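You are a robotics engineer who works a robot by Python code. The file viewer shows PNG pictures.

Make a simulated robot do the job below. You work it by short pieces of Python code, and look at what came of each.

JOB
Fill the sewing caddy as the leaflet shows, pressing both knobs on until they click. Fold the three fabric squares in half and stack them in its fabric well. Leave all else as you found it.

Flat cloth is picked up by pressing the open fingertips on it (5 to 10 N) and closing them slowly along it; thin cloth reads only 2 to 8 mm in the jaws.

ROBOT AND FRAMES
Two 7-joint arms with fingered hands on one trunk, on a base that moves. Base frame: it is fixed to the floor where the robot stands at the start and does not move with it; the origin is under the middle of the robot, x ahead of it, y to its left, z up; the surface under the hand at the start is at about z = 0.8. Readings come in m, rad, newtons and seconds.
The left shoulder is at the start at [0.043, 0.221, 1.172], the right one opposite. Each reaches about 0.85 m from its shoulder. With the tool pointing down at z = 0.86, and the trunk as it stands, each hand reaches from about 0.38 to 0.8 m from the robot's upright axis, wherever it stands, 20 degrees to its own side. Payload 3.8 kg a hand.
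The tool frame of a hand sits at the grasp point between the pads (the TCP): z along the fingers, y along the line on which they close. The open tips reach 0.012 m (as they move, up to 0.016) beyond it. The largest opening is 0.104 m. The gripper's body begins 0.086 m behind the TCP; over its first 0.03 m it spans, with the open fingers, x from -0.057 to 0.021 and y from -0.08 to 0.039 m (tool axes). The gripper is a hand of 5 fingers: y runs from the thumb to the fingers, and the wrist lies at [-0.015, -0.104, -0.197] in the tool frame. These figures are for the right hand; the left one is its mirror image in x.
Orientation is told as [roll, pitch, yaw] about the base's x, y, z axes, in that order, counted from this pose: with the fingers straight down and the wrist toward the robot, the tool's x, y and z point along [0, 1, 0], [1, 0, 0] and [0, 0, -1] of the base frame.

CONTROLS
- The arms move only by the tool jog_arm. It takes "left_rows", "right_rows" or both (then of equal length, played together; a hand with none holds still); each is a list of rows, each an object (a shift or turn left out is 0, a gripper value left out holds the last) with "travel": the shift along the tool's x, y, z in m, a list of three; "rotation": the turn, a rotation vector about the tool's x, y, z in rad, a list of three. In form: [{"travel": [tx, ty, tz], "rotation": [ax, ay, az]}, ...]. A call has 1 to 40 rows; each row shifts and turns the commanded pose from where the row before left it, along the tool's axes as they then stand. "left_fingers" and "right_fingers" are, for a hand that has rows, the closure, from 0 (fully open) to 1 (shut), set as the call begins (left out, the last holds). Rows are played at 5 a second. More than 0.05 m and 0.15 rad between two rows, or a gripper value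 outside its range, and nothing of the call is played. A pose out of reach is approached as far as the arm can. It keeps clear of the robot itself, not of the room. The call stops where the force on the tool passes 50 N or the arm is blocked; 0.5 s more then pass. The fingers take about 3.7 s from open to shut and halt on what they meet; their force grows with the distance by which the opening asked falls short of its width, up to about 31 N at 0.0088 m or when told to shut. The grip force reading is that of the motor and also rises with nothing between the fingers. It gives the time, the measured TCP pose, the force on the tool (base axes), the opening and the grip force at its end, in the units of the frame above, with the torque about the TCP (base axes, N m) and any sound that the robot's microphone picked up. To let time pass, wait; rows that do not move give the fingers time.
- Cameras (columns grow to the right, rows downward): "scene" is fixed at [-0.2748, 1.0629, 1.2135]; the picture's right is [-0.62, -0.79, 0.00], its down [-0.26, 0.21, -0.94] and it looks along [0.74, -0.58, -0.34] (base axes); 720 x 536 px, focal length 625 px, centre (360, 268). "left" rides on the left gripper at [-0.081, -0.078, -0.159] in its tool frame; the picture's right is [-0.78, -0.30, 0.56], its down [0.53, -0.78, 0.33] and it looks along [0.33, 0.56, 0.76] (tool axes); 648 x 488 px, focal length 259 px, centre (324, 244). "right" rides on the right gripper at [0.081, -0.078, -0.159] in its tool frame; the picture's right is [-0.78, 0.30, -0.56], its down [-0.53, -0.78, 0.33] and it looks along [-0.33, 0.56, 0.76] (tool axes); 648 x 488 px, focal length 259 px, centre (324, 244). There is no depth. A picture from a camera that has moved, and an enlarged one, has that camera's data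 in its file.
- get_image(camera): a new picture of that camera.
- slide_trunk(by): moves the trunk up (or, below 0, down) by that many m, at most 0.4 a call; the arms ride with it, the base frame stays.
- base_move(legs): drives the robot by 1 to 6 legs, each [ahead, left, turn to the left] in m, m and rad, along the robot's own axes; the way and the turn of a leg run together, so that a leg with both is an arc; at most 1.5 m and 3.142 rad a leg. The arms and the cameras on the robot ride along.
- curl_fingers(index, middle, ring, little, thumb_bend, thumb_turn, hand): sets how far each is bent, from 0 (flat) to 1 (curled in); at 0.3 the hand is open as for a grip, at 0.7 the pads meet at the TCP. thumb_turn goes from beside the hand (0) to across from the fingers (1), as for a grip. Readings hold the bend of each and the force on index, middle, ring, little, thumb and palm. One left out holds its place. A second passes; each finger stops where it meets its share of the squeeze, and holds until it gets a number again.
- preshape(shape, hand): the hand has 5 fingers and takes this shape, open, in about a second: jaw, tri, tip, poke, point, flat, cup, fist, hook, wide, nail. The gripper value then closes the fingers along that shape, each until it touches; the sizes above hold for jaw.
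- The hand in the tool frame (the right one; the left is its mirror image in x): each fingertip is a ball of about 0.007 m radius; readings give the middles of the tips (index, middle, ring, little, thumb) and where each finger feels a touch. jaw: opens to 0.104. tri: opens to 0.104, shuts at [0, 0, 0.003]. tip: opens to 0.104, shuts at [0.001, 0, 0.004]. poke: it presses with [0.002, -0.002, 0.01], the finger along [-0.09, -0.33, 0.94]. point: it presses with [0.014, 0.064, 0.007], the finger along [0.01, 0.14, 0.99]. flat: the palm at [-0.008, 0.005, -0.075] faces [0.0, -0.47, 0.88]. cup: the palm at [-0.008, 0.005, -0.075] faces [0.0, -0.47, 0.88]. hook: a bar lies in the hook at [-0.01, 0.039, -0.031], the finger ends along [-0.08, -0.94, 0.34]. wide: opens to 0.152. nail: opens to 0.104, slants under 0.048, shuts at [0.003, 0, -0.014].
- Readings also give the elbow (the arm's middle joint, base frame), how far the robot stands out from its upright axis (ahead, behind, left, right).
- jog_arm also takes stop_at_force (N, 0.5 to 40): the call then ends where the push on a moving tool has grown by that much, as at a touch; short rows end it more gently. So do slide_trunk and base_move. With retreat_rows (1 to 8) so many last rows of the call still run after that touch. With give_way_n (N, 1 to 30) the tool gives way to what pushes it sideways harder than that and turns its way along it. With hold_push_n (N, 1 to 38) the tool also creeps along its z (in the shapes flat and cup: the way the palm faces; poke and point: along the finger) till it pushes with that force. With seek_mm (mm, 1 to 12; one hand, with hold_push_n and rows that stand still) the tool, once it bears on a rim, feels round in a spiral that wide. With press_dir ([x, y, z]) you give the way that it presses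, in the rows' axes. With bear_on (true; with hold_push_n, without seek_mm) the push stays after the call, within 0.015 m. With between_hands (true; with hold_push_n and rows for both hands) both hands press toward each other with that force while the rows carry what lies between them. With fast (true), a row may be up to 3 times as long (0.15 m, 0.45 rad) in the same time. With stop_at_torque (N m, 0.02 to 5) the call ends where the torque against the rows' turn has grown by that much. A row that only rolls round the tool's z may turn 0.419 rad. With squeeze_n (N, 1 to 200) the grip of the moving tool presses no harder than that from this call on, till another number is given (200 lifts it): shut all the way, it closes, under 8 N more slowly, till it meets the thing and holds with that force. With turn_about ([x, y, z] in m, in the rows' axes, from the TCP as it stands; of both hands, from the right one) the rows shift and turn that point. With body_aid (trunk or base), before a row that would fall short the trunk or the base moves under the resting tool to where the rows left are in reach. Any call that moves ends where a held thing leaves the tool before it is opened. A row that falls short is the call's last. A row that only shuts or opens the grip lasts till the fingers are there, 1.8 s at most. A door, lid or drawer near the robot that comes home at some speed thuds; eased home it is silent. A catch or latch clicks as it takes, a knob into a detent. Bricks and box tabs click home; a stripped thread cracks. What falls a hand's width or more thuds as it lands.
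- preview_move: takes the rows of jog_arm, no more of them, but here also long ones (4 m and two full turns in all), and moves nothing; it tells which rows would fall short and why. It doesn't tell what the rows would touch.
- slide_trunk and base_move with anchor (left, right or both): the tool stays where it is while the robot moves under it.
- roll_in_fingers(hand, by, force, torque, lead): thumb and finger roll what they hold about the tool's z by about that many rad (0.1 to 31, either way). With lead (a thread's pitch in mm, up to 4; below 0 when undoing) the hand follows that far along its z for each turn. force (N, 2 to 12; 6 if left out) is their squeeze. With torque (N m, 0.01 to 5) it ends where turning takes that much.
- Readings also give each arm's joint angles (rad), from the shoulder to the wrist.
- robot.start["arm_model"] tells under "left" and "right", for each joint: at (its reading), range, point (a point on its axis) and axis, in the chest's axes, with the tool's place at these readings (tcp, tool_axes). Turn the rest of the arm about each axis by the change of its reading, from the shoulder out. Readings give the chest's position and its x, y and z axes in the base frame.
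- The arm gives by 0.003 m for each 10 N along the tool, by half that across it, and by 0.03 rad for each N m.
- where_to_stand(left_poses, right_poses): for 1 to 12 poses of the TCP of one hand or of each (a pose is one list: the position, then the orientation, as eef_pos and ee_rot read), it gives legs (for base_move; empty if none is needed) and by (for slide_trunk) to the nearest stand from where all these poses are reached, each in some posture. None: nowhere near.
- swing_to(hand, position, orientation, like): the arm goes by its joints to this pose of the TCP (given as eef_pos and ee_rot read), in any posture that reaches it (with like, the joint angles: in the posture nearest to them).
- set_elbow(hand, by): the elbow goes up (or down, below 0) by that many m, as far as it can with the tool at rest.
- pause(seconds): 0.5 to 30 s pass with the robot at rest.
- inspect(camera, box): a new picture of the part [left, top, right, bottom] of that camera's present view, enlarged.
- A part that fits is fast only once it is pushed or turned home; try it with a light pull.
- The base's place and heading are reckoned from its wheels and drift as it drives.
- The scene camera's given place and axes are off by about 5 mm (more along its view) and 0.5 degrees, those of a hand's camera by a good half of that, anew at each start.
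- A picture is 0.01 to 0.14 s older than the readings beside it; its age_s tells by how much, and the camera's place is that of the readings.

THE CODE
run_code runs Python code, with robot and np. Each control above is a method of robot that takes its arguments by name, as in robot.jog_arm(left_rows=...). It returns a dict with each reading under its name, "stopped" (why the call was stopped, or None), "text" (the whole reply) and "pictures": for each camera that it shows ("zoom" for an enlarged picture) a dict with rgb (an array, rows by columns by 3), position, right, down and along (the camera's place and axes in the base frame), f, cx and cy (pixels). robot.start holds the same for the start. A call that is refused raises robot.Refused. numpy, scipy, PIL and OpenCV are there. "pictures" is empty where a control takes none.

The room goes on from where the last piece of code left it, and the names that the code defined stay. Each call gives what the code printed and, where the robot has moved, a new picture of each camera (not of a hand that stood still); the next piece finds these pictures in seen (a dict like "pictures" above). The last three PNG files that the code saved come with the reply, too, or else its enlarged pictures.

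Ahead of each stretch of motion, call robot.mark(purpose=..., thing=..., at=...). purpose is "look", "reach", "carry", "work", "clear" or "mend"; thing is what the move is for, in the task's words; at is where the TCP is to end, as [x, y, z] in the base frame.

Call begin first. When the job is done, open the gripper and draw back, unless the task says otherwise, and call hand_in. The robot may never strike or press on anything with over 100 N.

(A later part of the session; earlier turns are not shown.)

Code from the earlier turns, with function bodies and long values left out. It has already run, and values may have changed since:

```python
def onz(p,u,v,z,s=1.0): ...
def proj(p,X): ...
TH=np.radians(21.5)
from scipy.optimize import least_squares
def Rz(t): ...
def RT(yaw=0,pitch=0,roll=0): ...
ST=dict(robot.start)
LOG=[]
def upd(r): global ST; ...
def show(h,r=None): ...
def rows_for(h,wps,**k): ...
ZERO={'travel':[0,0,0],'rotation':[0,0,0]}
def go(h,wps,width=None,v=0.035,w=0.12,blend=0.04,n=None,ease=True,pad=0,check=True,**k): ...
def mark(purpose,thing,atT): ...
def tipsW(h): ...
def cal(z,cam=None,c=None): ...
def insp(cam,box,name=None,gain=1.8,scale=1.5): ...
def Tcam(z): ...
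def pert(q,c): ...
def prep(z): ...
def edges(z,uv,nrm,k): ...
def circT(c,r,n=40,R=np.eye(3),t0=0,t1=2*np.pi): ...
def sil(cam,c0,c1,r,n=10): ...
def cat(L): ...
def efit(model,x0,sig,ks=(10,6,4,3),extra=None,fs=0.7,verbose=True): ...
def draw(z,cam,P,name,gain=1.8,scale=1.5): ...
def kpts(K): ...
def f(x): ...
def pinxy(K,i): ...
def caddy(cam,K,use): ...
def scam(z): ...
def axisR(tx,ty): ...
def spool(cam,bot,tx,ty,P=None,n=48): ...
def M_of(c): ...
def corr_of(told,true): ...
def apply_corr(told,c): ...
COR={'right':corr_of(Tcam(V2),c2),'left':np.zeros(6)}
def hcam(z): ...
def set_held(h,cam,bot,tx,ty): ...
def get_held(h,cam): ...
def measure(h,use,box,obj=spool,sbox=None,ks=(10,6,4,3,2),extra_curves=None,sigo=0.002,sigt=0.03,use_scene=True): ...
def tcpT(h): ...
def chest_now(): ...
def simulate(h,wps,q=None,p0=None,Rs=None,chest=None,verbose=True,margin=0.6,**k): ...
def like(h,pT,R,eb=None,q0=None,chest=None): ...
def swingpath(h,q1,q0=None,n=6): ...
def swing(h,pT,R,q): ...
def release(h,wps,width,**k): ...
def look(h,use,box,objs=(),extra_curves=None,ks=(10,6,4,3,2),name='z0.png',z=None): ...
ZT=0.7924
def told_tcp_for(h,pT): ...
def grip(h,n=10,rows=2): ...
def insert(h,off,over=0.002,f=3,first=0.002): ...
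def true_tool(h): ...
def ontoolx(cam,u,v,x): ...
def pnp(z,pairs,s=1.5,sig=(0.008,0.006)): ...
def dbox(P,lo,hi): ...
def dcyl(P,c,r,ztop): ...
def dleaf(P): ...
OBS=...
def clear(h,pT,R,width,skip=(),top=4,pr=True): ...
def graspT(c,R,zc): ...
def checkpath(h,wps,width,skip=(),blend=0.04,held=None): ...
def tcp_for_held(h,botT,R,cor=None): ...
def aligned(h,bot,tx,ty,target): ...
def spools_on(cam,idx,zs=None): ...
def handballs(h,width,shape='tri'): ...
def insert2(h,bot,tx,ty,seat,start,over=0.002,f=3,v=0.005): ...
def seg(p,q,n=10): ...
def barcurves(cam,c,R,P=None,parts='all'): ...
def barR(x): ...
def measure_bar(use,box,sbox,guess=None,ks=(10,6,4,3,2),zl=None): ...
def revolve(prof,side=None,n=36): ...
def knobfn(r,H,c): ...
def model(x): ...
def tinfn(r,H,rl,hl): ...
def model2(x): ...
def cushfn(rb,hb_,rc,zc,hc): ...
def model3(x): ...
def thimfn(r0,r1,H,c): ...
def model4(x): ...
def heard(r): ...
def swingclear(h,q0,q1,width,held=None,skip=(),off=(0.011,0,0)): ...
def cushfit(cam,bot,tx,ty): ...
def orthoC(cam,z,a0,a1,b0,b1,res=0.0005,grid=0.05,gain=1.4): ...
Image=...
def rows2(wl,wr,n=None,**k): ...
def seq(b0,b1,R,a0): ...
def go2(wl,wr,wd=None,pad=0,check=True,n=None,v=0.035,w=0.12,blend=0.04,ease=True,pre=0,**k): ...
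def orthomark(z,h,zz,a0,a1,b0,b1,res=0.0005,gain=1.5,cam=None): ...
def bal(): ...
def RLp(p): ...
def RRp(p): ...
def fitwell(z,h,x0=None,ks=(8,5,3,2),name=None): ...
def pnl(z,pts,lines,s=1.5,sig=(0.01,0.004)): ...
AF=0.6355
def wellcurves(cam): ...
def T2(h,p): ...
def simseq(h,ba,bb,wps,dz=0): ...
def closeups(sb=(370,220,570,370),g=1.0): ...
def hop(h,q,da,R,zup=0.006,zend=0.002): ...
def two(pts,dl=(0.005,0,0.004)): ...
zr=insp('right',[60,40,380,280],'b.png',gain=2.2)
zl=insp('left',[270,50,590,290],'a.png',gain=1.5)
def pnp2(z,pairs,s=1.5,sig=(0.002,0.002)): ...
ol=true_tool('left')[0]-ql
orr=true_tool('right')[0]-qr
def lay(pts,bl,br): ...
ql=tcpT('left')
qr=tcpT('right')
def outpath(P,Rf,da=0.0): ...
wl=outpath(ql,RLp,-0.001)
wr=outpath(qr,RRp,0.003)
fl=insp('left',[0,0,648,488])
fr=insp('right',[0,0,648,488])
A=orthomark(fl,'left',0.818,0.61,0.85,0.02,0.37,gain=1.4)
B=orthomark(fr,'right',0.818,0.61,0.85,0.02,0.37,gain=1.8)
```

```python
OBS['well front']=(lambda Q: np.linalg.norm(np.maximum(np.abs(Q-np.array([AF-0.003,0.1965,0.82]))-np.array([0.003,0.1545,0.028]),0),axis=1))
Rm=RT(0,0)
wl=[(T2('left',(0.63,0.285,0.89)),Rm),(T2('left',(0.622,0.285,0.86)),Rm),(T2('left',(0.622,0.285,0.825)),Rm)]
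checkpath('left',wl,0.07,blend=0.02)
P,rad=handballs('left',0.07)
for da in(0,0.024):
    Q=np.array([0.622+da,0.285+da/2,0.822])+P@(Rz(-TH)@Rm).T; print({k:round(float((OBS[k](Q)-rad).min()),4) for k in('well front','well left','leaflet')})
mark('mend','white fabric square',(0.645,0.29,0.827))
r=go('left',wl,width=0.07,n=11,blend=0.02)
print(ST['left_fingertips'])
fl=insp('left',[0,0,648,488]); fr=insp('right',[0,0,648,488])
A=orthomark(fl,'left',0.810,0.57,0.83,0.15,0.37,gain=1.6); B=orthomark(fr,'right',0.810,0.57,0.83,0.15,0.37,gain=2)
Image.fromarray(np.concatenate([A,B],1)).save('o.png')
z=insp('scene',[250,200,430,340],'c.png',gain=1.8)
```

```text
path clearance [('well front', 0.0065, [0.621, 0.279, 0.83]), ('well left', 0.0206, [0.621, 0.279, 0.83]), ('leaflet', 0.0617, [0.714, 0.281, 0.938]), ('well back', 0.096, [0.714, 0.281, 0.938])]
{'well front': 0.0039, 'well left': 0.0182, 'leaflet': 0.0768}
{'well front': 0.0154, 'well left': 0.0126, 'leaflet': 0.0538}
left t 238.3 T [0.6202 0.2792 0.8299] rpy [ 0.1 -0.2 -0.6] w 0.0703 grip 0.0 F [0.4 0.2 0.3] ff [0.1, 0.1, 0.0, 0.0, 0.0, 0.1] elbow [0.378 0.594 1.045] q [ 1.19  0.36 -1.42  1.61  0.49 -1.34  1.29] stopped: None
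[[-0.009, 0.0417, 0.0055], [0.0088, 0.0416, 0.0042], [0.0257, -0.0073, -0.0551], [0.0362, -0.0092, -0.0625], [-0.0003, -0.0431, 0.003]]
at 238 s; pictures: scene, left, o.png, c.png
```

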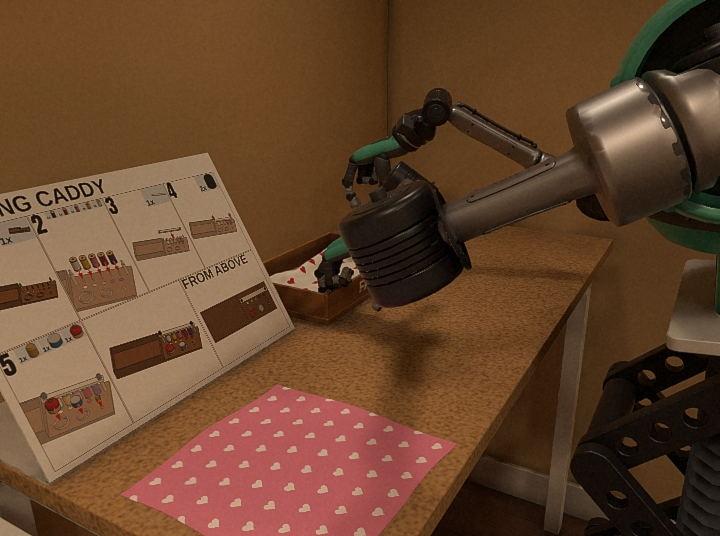

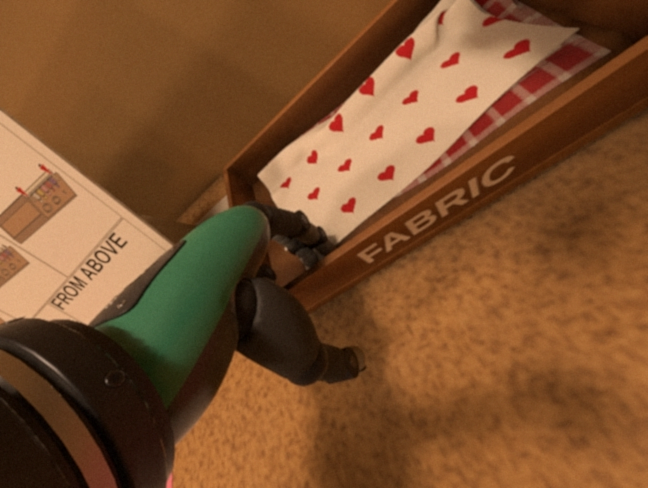

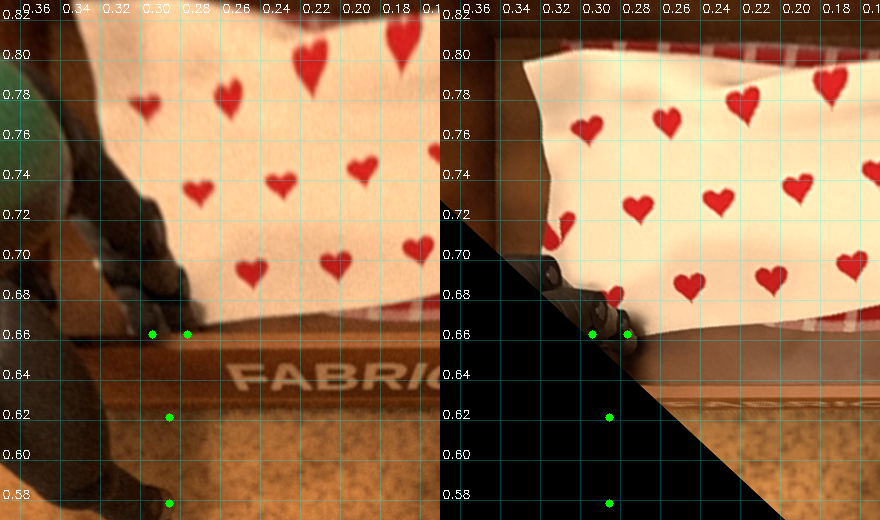

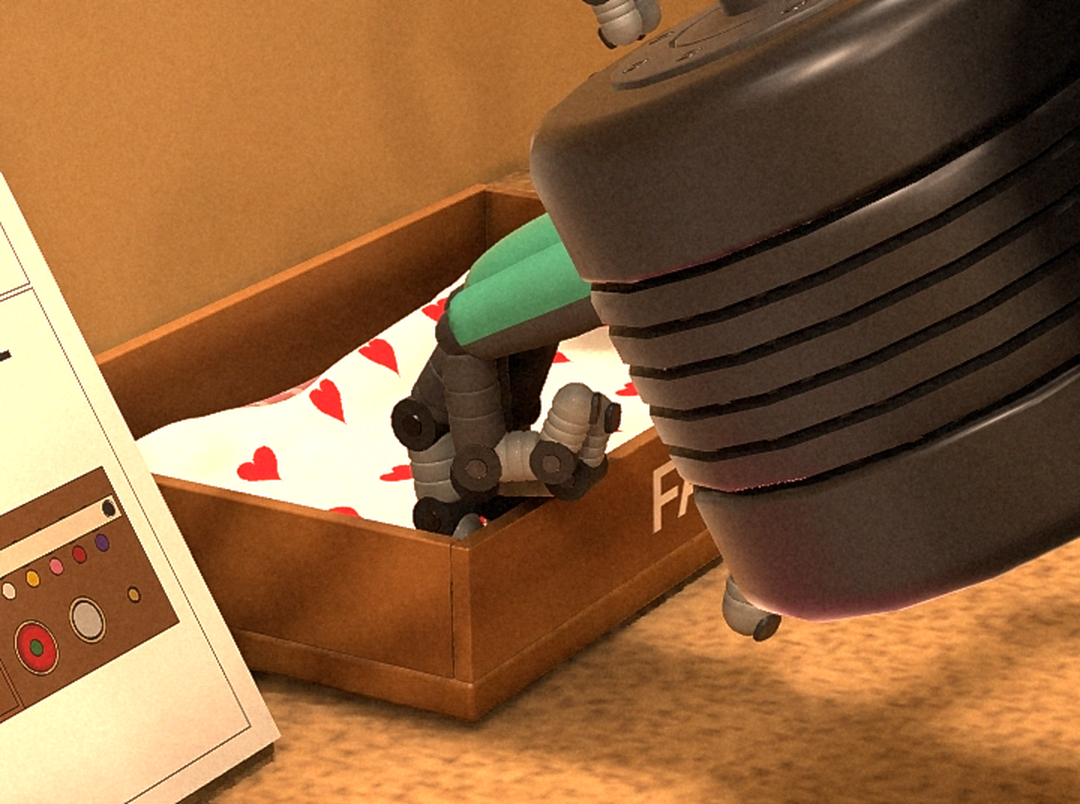

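```python
q=tcpT('left')
rows=rows_for('left',[((q[0]+0.003,q[1]+0.001,q[2]-0.001),None)],n=1)+[ZERO]*5
r=upd(robot.jog_arm(left_rows=rows,hold_push_n=3.5)); show('left'); bal()
if ST['left_ft_force'][2]>1.5:
    q=tcpT('left'); rows=rows_for('left',[((q[0]+0.021,q[1]+0.011,q[2]),None)],n=6)
    r=upd(robot.jog_arm(left_rows=rows,hold_push_n=3.5)); show('left'); bal()
fl=insp('left',[0,0,648,488]); fr=insp('right',[0,0,648,488])
A=orthomark(fl,'left',0.812,0.57,0.83,0.15,0.37,gain=1.6); B=orthomark(fr,'right',0.812,0.57,0.83,0.15,0.37,gain=2)
Image.fromarray(np.concatenate([A,B],1)).save('o.png')
z=insp('right',[0,130,200,300],'b.png',gain=2)
```

```text
left t 239.8 T [0.6231 0.2801 0.8279] rpy [-0.2 -0.2 -0.2] w 0.0688 grip 0.1 F [-0.7 -0.2  3.9] ff [0.0, 0.1, 0.0, 0.1, 0.0, 0.1] elbow [0.377 0.593 1.044] q [ 1.19  0.35 -1.42  1.59  0.49 -1.34  1.29] stopped: None
left F [-0.7 -0.2  3.9] tq [-0.018 -0.1   -0.05 ] centre of push a 0.0401
right F [0.2 0.  0.2] tq [-0.004  0.045 -0.02 ] centre of push a -0.2477
left t 241.3 T [0.644  0.2907 0.8286] rpy [-0.2 -0.2 -0.2] w 0.0692 grip 0.0 F [-0.4 -0.   2.5] ff [0.0, 0.0, 0.0, 0.0, 0.0, 0.0] elbow [0.378 0.594 1.047] q [ 1.2   0.36 -1.4   1.53  0.52 -1.29  1.24] stopped: None
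left F [-0.4 -0.   2.5] tq [-0.013 -0.059 -0.04 ] centre of push a 0.0462
right F [-0.2  0.1  0.1] tq [-0.004 -0.009 -0.02 ] centre of push a 0.043
at 242 s; pictures: scene, left, o.png, b.png
```

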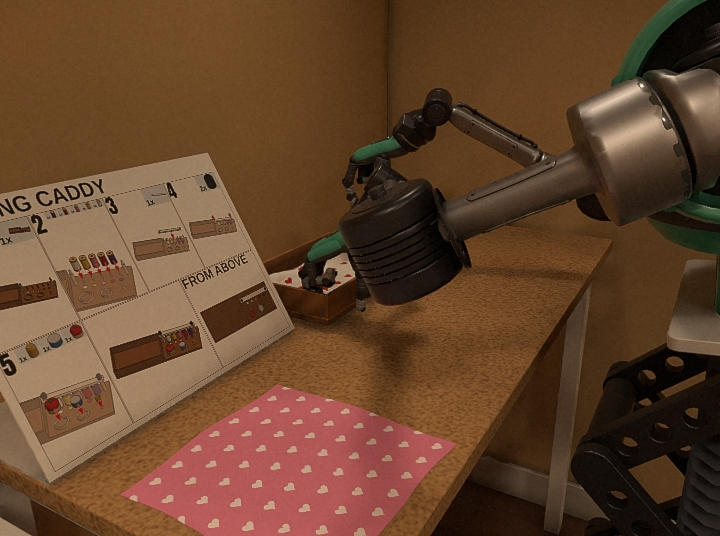

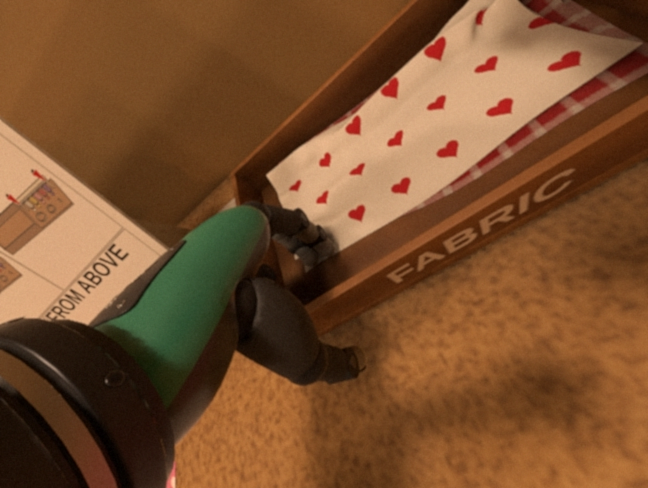

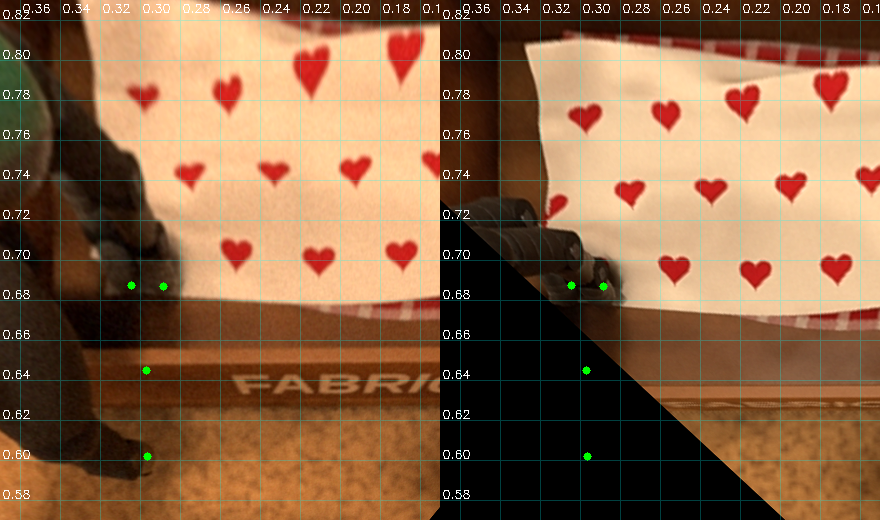

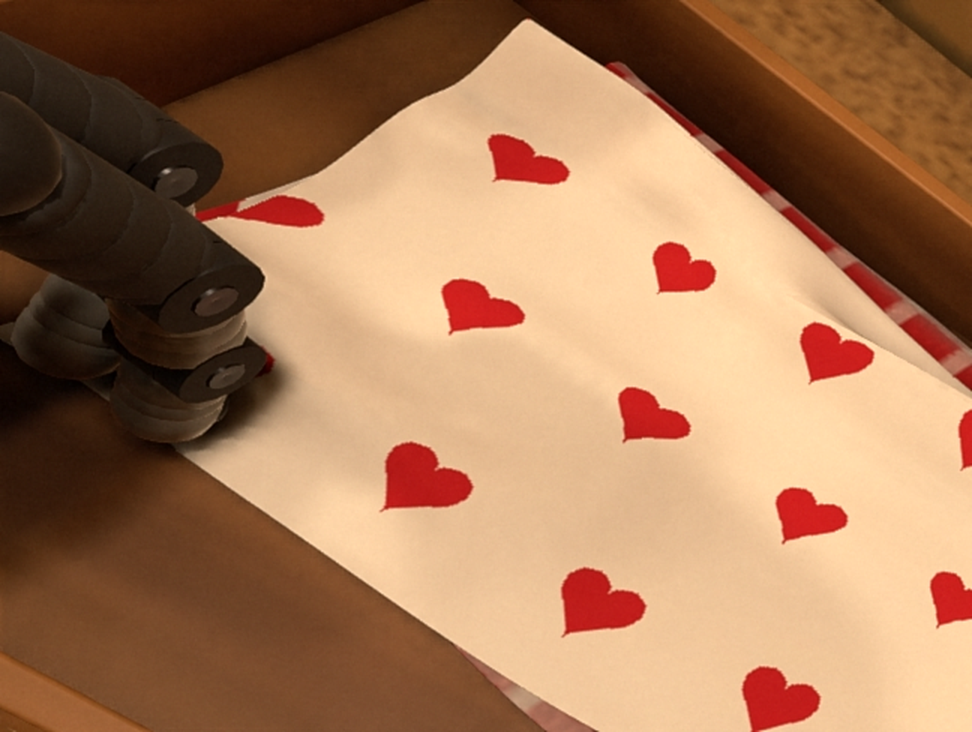

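```python
ql=tcpT('left'); qr=tcpT('right')
wl=[((ql[0],ql[1],0.875),RT(0,0)),((0.625,0.30,0.915),RLp(0)),((0.585,0.33,0.925),RLp(0))]
wr=[((0.585,0.125,0.92),RRp(0))]
checkpath('left',wl,0.07,blend=0.02)
mark('reach','pink fabric square',(0.47,0.665,0.83))
r=go2(wl,wr,wd=0.06,v=0.03,blend=0.02)
fl=insp('left',[0,0,648,488]); fr=insp('right',[0,0,648,488])
A=orthomark(fl,'left',0.816,0.61,0.85,0.02,0.37,gain=1.4); B=orthomark(fr,'right',0.816,0.61,0.85,0.02,0.37,gain=1.8)
Image.fromarray(np.concatenate([A,B],1)).save('o.png')
z=insp('left',[300,120,480,280],'a.png',gain=1.5); z=insp('right',[80,60,280,230],'b.png',gain=1.9)
so=np.array([l['stands out'] for l in LOG if 'stands out' in l]); print(so.min(0), robot.start['stands out'])
```

```text
path clearance [('well left', 0.0179, [0.644, 0.291, 0.833]), ('well front', 0.019, [0.644, 0.291, 0.833]), ('leaflet', 0.0563, [0.644, 0.291, 0.833]), ('well back', 0.1044, [0.644, 0.291, 0.833])]
left t 243.4 T [0.5859 0.3305 0.9237] rpy [ 0.1  0.2 -6.3] w 0.0604 grip 0.0 F [0.2 0.6 0.3] ff [0.0, 0.0, 0.1, 0.1, 0.0, 0.0] elbow [0.364 0.659 1.079] q [ 1.27  0.6  -1.29  1.95  0.68 -1.47  1.15] stopped: None
right t 243.4 T [0.5851 0.1246 0.9201] rpy [ 0.  -0.1  6.1] w 0.0593 grip 0.1 F [0.1 0.1 0.2] ff [0.1, 0.1, 0.0, 0.0, 0.0, 0.0] elbow [ 0.253 -0.081  0.964] q [ 0.55  0.61 -0.42  2.09  0.5  -1.57  0.53] stopped: None
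[]
[0.42 0.34 0.33 0.3 ] [0.52, 0.34, 0.5, 0.3]
at 243 s; pictures: scene, right, left, o.png, a.png, b.png
```

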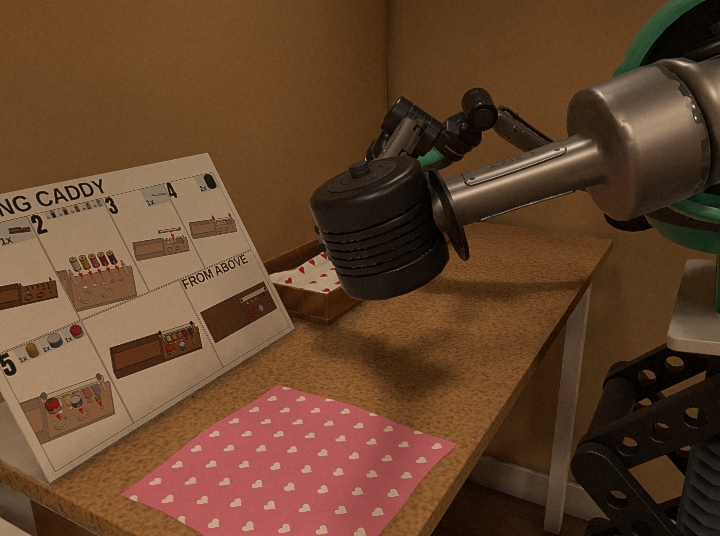

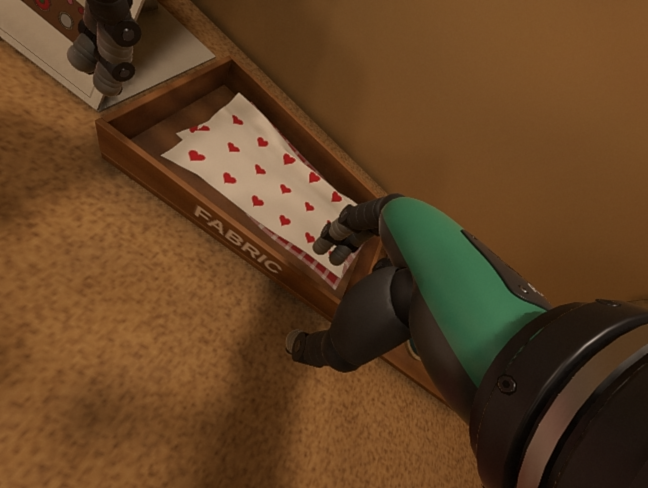

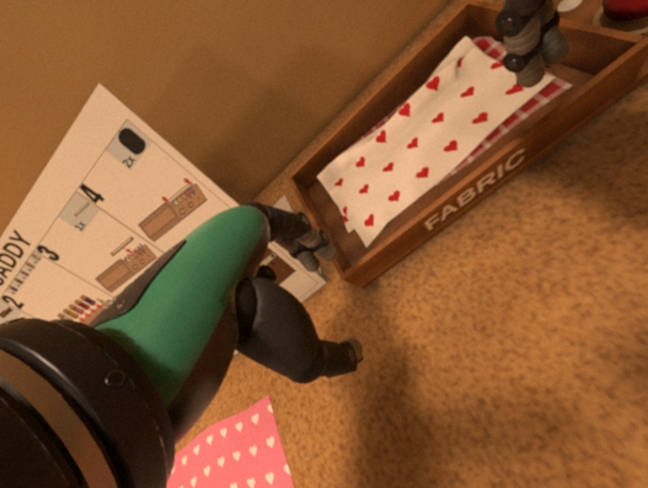

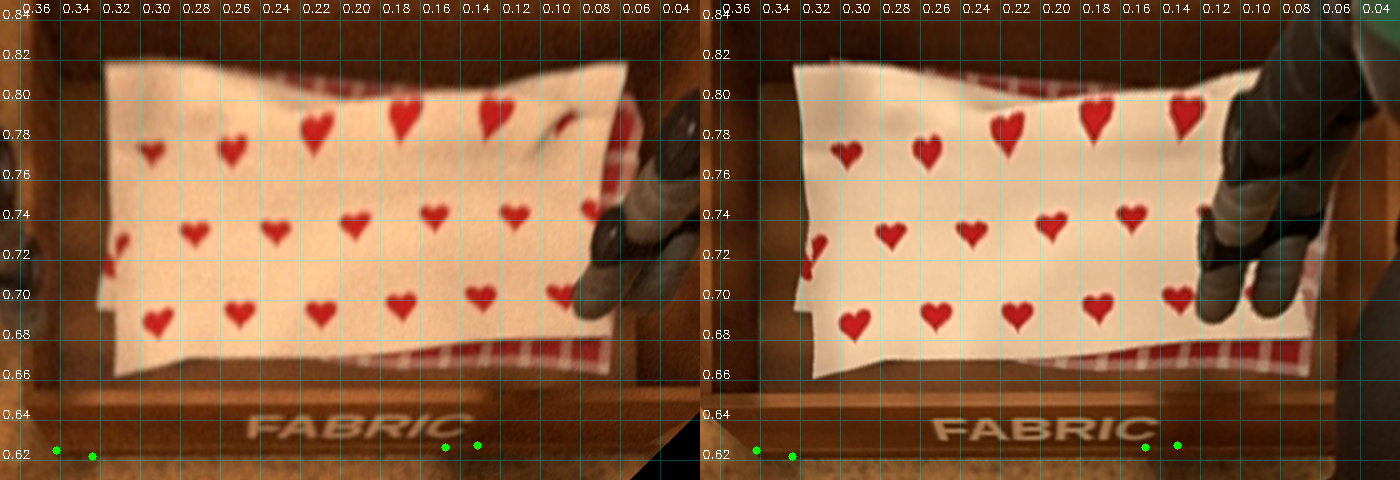

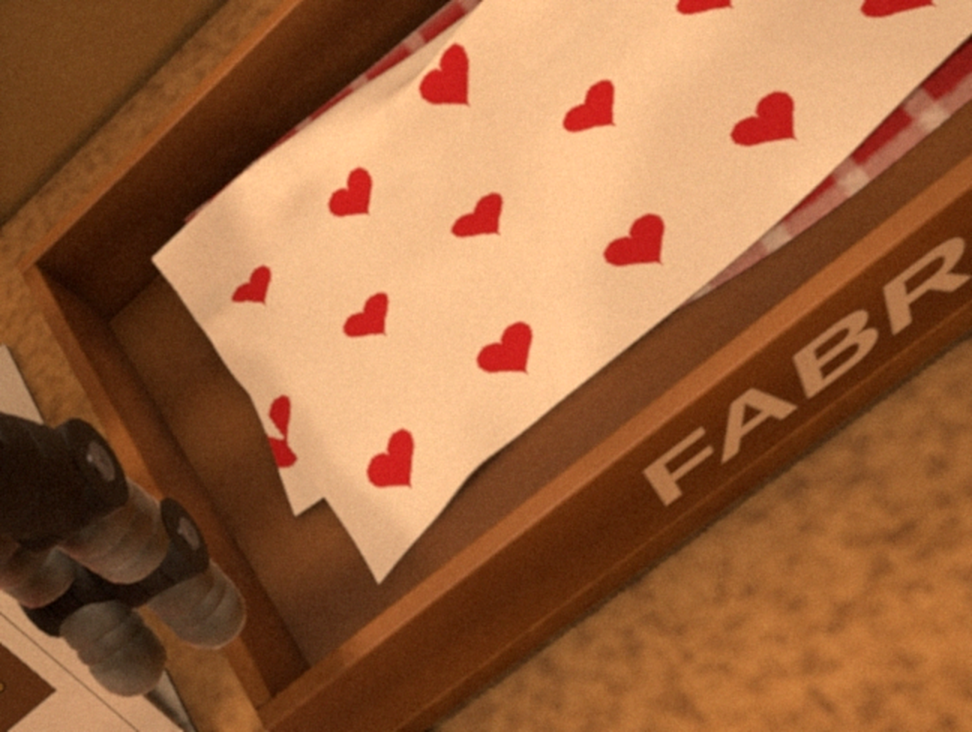

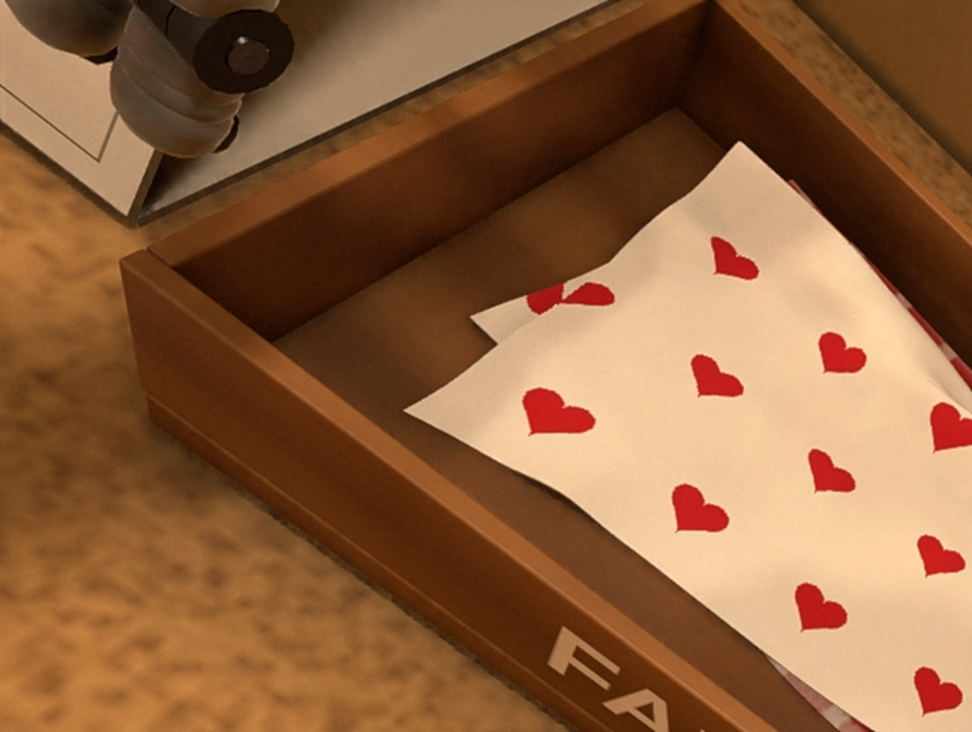

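```python
Rm=RT(8,-4)
tip=np.array([0.0088,0.0365,0.004]); off=Rz(-TH)@Rm@tip
tc=np.array([0.6695,0.304,0.0])-off; tc[2]=0.8275
print(tc)
wl=[(T2('left',(tc[0]-0.004,tc[1]+0.003,0.885)),Rm),(T2('left',(tc[0],tc[1],0.862)),Rm),(T2('left',tc),Rm)]
checkpath('left',wl,0.06,blend=0.015)
P,rad=handballs('left',0.06)
for da in(0,0.03):
    Q=np.array([tc[0]+da,tc[1]+da/4,0.8245])+P@(Rz(-TH)@Rm).T; print({k:round(float((OBS[k](Q)-rad).min()),4) for k in('well front','well left','leaflet')})
```

```text
[0.6349 0.2903 0.8275]
path clearance [('well front', 0.0137, [0.634, 0.284, 0.833]), ('well left', 0.0178, [0.634, 0.284, 0.833]), ('leaflet', 0.0666, [0.634, 0.284, 0.833]), ('well back', 0.1166, [0.634, 0.284, 0.833])]
{'well front': 0.0111, 'well left': 0.0151, 'leaflet': 0.0656}
{'well front': -0.0061, 'well left': 0.0132, 'leaflet': 0.0434}
at 243 s; pictures: none, as the robot has not moved
```

```python
Rm=RT(8,-5); wd=0.08
tip=np.array([0.0088,wd/2+0.0065,0.004]); off=Rz(-TH)@Rm@tip
tc=np.array([0.6695,0.304,0.0])-off; tc[2]=0.829
P,rad=handballs('left',wd); ok=True
for da in(0,0.03):
    Q=np.array([tc[0]+da,tc[1]+da/4,0.826])+P@(Rz(-TH)@Rm).T; d={k:round(float((OBS[k](Q)-rad).min()),4) for k in('well front','well left','leaflet')}; print(d); ok&=min(d.values())>0.004
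wl=[(T2('left',(tc[0]-0.002,tc[1]+0.002,0.885)),Rm),(T2('left',(tc[0],tc[1],0.862)),Rm),(T2('left',tc),Rm)]
ok&=checkpath('left',wl,wd,blend=0.015)>0.004
if ok:
    mark('mend','white fabric square',(tc[0]+0.03,tc[1]+0.007,0.828))
    r=go('left',wl,width=wd,n=7,blend=0.015)
    print(ST['left_fingertips'])
    fl=insp('left',[0,0,648,488]); fr=insp('right',[0,0,648,488])
    A=orthomark(fl,'left',0.810,0.57,0.83,0.15,0.37,gain=1.6); B=orthomark(fr,'right',0.810,0.57,0.83,0.15,0.37,gain=2)
    Image.fromarray(np.concatenate([A,B],1)).save('o.png')
    z=insp('right',[100,90,240,210],'b.png',gain=2.2)
```

```text
{'well front': 0.007, 'well left': 0.0166, 'leaflet': 0.072}
{'well front': 0.0121, 'well left': 0.0145, 'leaflet': 0.0492}
path clearance [('well front', 0.0096, [0.624, 0.283, 0.834]), ('well left', 0.0193, [0.624, 0.283, 0.834]), ('leaflet', 0.0723, [0.624, 0.283, 0.834]), ('well back', 0.1204, [0.624, 0.283, 0.834])]
left t 245.1 T [0.6246 0.2835 0.8345] rpy [-0.1  5.   7.9] w 0.0806 grip 0.2 F [0.  0.6 0.6] ff [0.1, 0.1, 0.0, 0.0, 0.0, 0.0] elbow [0.384 0.579 1.048] q [ 1.21  0.3  -1.37  1.52  0.58 -1.45  1.34] stopped: None
[[-0.0088, 0.047, 0.0035], [0.0092, 0.0472, 0.004], [0.0257, -0.0073, -0.0551], [0.0362, -0.0092, -0.0625], [-0.0004, -0.0482, 0.0023]]
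at 245 s; pictures: scene, left, o.png, b.png
```

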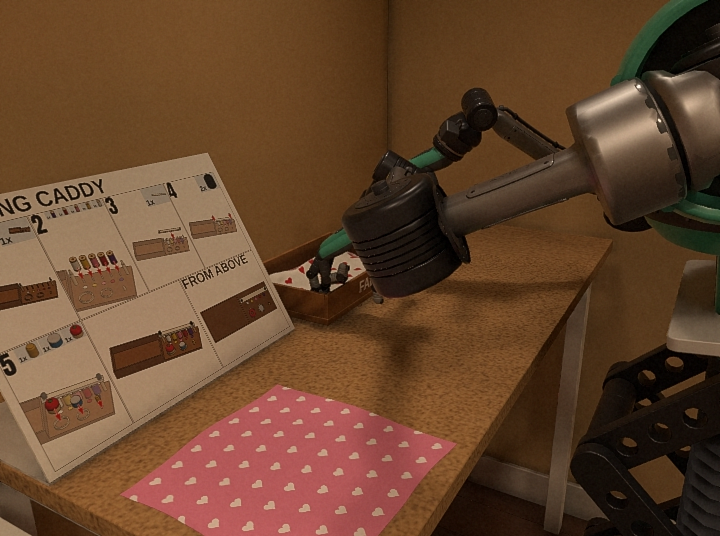

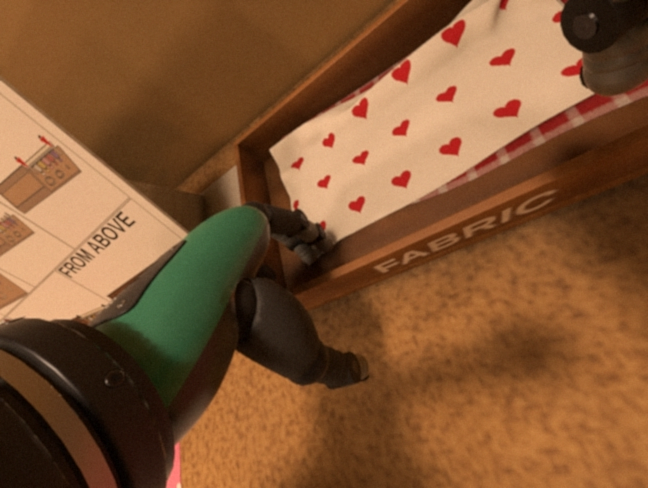

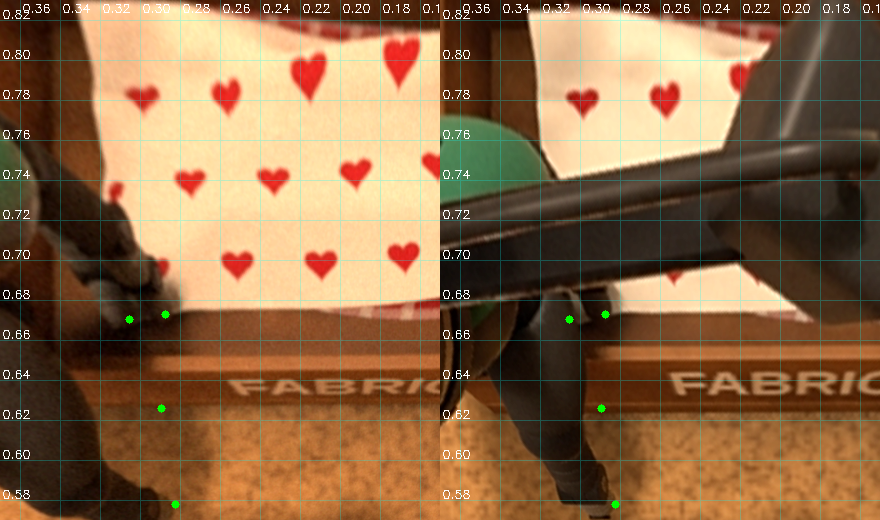

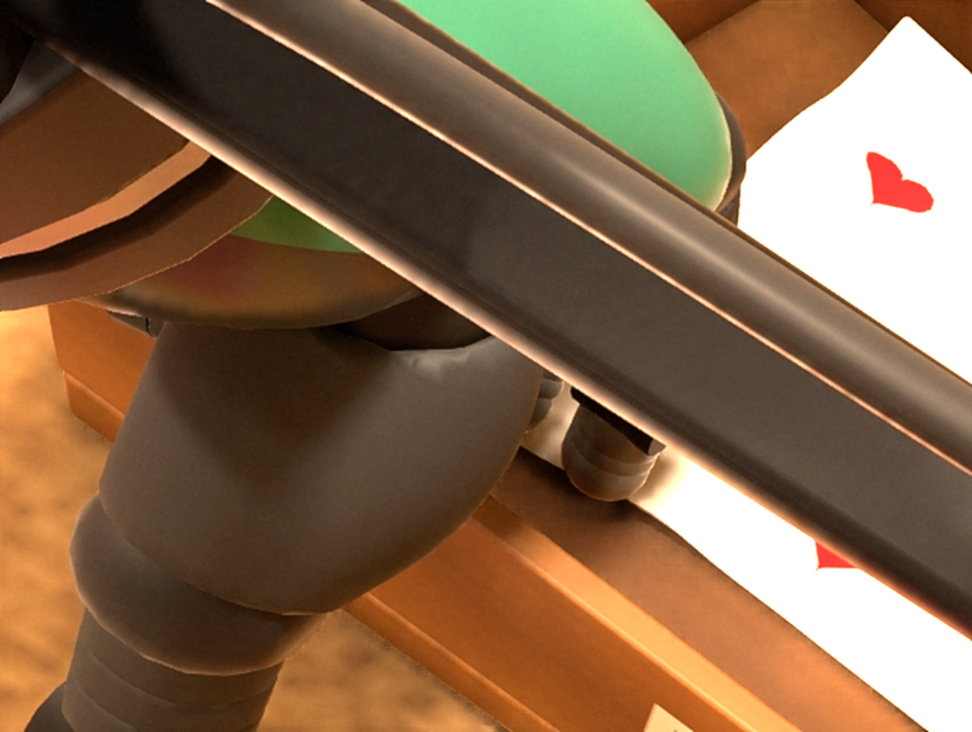

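```python
q=tcpT('left'); pd=[0,float(np.sin(np.radians(5))),float(np.cos(np.radians(5)))]
rows=rows_for('left',[((q[0]+0.003,q[1],q[2]-0.001),None)],n=1)+[ZERO]*4
r=upd(robot.jog_arm(left_rows=rows,hold_push_n=3.5)); show('left'); bal()
if ST['left_ft_force'][2]>1.8:
    q=tcpT('left'); rows=rows_for('left',[((q[0]+0.029,q[1]+0.006,q[2]),None)],n=7)+[ZERO]*2
    r=upd(robot.jog_arm(left_rows=rows,hold_push_n=3)); show('left'); bal()
    q=tcpT('left')
    wl=[((q[0]+0.001,q[1],0.85),None),((q[0],q[1]+0.005,0.882),RT(2,-2)),((0.625,0.32,0.912),RLp(0)),((0.585,0.338,0.92),RLp(0))]
    checkpath('left',wl,0.08,blend=0.015)
    mark('reach','pink fabric square',(0.47,0.665,0.83))
    r=go('left',wl,v=0.028,blend=0.015)
fl=insp('left',[0,0,648,488]); fr=insp('right',[0,0,648,488])
A=orthomark(fl,'left',0.816,0.61,0.85,0.02,0.37,gain=1.4); B=orthomark(fr,'right',0.816,0.61,0.85,0.02,0.37,gain=1.8)
Image.fromarray(np.concatenate([A,B],1)).save('o.png')
z=insp('right',[80,60,280,230],'b.png',gain=1.9)
```

```text
left t 246.3 T [0.6275 0.283  0.832 ] rpy [-0.1  4.8  7.9] w 0.0802 grip 0.0 F [-0.8  0.7  4.2] ff [0.0, 0.0, 0.0, 0.1, 0.0, 0.0] elbow [0.383 0.577 1.047] q [ 1.21  0.3  -1.38  1.5   0.57 -1.44  1.33] stopped: None
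left F [-0.8  0.7  4.2] tq [ 0.01  -0.111  0.   ] centre of push a 0.0398
right F [ 0.1 -0.6  0.3] tq [0.091 0.039 0.04 ] centre of push a -0.1482
left t 248.4 T [0.6563 0.2894 0.8332] rpy [-0.2  4.8  7.9] w 0.0813 grip 0.1 F [-0.4  0.1  2.3] ff [0.1, 0.0, 0.0, 0.0, 0.0, 0.0] elbow [0.388 0.569 1.051] q [ 1.23  0.26 -1.35  1.39  0.59 -1.38  1.26] stopped: None
left F [-0.4  0.1  2.3] tq [-0.035 -0.061 -0.05 ] centre of push a 0.0511
right F [-0.  -0.1  0.4] tq [0.007 0.019 0.   ] centre of push a -0.059
path clearance [('well front', 0.0101, [0.657, 0.289, 0.837]), ('well left', 0.0195, [0.657, 0.289, 0.837]), ('leaflet', 0.0506, [0.657, 0.289, 0.837]), ('well back', 0.0886, [0.657, 0.289, 0.837])]
left t 250.4 T [0.5852 0.338  0.9193] rpy [ 0.3  0.3 -5.6] w 0.0809 grip 0.0 F [0.2 0.3 0.2] ff [0.0, 0.0, 0.0, 0.0, 0.1, 0.0] elbow [0.361 0.665 1.076] q [ 1.26  0.62 -1.29  1.96  0.67 -1.47  1.16] stopped: None
at 250 s; pictures: scene, left, o.png, b.png
```

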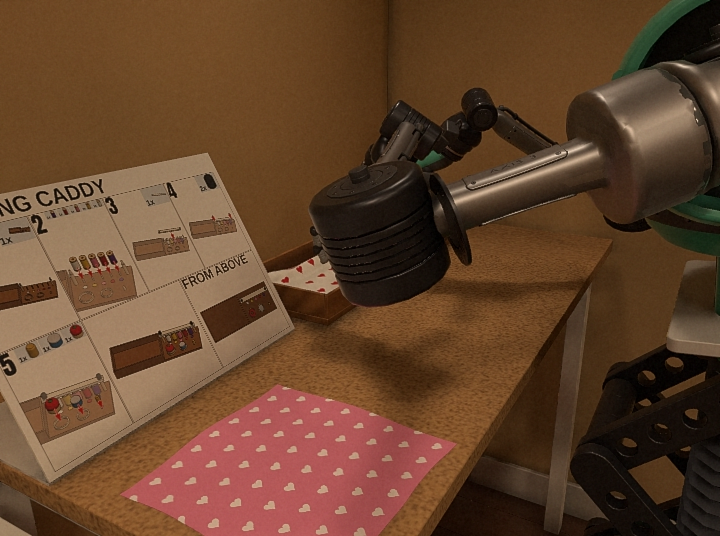

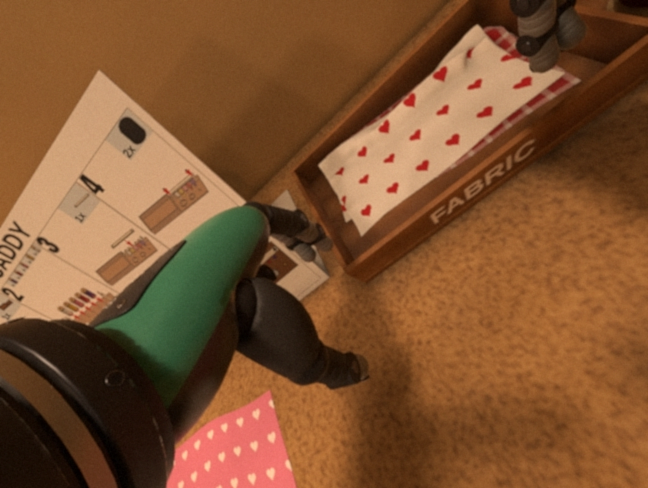

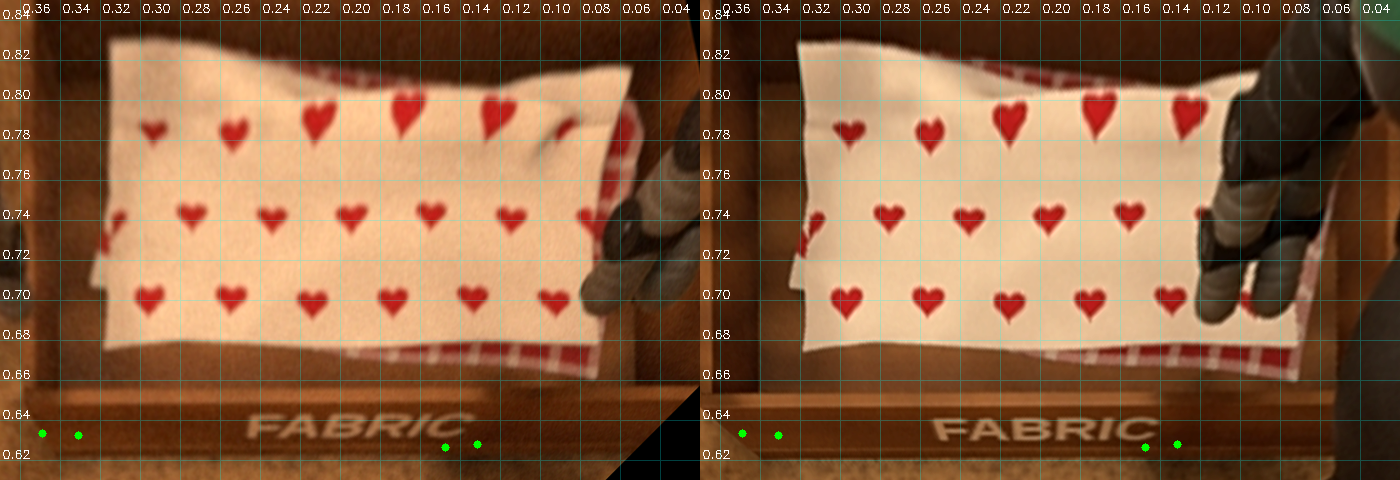

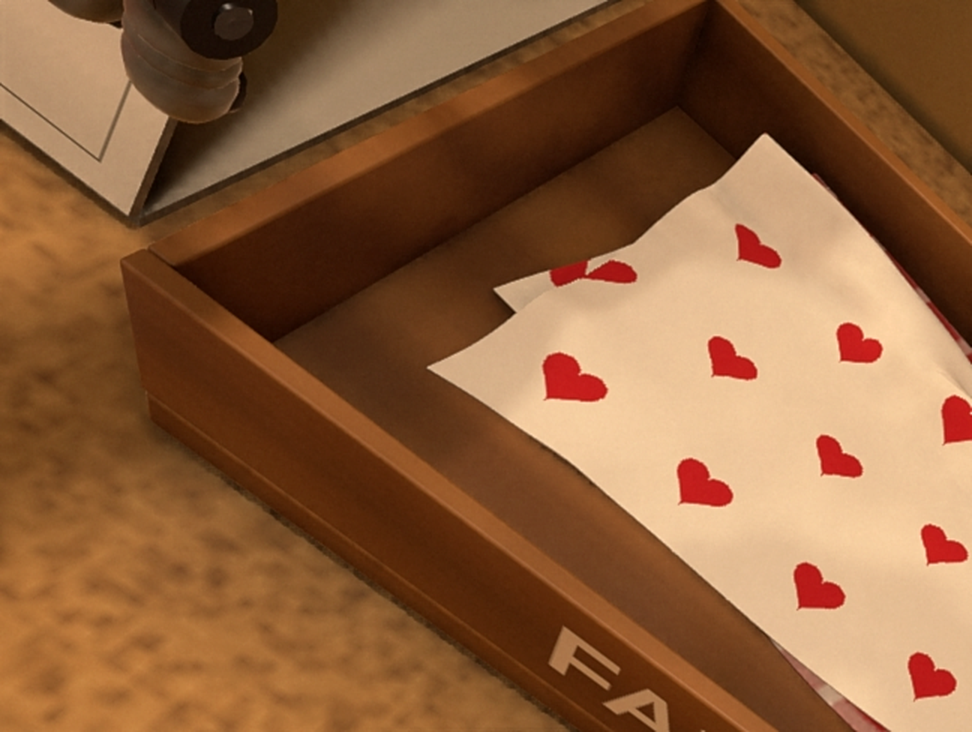

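```python
z=insp('scene',[0,0,720,536]); sc=scam(z)
print('leg foot',onz(sc,552,532,0.0,1),'corner',onz(sc,612,240,ZT,1),'left end',onz(sc,0,462,ZT,1),onz(sc,100,535,ZT,1))
insp('scene',[0,400,200,536],'a.png',gain=2); insp('scene',[500,380,720,536],'b.png',gain=3.5)
for ba,bb in((0.07,0.43),(0.06,0.46)):
    print(ba,bb)
    simseq('left',ba,bb,[((0.47,0.76,0.81),RLp(0)),((0.50,0.76,0.89),RLp(0)),((0.55,0.70,0.95),RLp(0))])
    simseq('right',ba,bb,[((0.465,0.56,0.81),RRp(0)),((0.495,0.56,0.89),RRp(0)),((0.545,0.50,0.95),RRp(0))])
    simseq('left',ba,bb,[((0.60,0.29,0.975),RLp(0)),((0.765,0.285,0.85),RLp(10))])
    simseq('right',ba,bb,[((0.595,0.09,0.975),RRp(0)),((0.76,0.085,0.85),RRp(10))])
```

```text
leg foot [ 0.3565 -0.2914  0.    ] corner [ 0.3154 -0.3801  0.7924] left end [0.7543 0.8194 0.7924] [0.5683 0.8386 0.7924]
0.07 0.43
  left [0.47 0.76 0.81] q [ 0.96  1.62 -1.42  2.21  0.63 -0.62  0.98] elbow [0.13 0.94 1.17] err 0.0
  left [0.5  0.76 0.89] q [ 1.09  1.65 -1.27  2.23  0.99 -0.78  0.74] elbow [0.12 0.94 1.18] err 0.0
  left [0.55 0.7  0.95] q [ 1.22  1.38 -1.16  2.17  1.05 -1.09  0.77] elbow [0.19 0.93 1.15] err 0.0
  right [0.465 0.56  0.81 ] q [ 1.11  0.11 -1.58  1.76  0.35 -1.57  1.52] elbow [0.36 0.2  1.01] err 0.0
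  right [0.495 0.56  0.89 ] q [ 1.43  0.11 -1.6   1.78  0.66 -1.56  1.57] elbow [0.4 0.2 1.1] err 0.0
  right [0.545 0.5   0.95 ] q [ 1.69  0.31 -1.65  1.84  0.91 -1.42  1.5 ] elbow [0.4  0.15 1.17] err 0.0
  left [0.6   0.29  0.975] q [ 1.64  0.04 -1.52  1.41  0.9  -1.43  1.3 ] elbow [0.41 0.63 1.16] err 0.0
  left [0.765 0.285 0.85 ] q [ 1.39 -0.59 -1.63 -0.06  0.91 -0.64  0.79] elbow [0.33 0.46 1.1 ] err 0.021
  right [0.595 0.09  0.975] q [ 0.58  1.05 -0.22  1.91  1.   -1.37  0.32] elbow [ 0.21 -0.04  1.05] err 0.0
  right [0.76  0.085 0.85 ] q [ 0.85  0.62 -0.46  1.14  0.78 -0.87 -0.03] elbow [0.3  0.05 1.01] err 0.0
0.06 0.46
  left [0.47 0.76 0.81] q [ 0.97  1.53 -1.41  2.22  0.59 -0.72  1.04] elbow [0.14 0.97 1.15] err 0.0
  left [0.5  0.76 0.89] q [ 1.12  1.55 -1.28  2.24  0.92 -0.87  0.82] elbow [0.14 0.97 1.16] err 0.0
  left [0.55 0.7  0.95] q [ 1.26  1.27 -1.18  2.15  0.99 -1.15  0.83] elbow [0.21 0.95 1.14] err 0.0
  right [0.465 0.56  0.81 ] q [ 1.    0.21 -1.46  1.83  0.27 -1.58  1.4 ] elbow [0.33 0.21 0.99] err 0.0
  right [0.495 0.56  0.89 ] q [ 1.31  0.21 -1.49  1.84  0.57 -1.6   1.45] elbow [0.37 0.21 1.07] err 0.0
  right [0.545 0.5   0.95 ] q [ 1.62  0.41 -1.57  1.88  0.87 -1.44  1.42] elbow [0.38 0.15 1.15] err 0.0
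  left [0.6   0.29  0.975] q [ 1.64 -0.08 -1.52  1.25  0.9  -1.4   1.27] elbow [0.39 0.63 1.16] err 0.0
  left [0.765 0.285 0.85 ] q [ 2.06  0.97 -2.47  3.14  0.57 -1.17  2.88] elbow [0.28 0.91 1.22] err 0.66
  right [0.595 0.09  0.975] q [ 0.59  1.06 -0.19  1.82  1.03 -1.35  0.22] elbow [ 0.2  -0.01  1.05] err 0.0
  right [0.76  0.085 0.85 ] q [ 0.91  0.61 -0.43  1.    0.85 -0.85 -0.17] elbow [0.3  0.08 1.02] err 0.0
at 250 s; pictures: a.png, b.png
```

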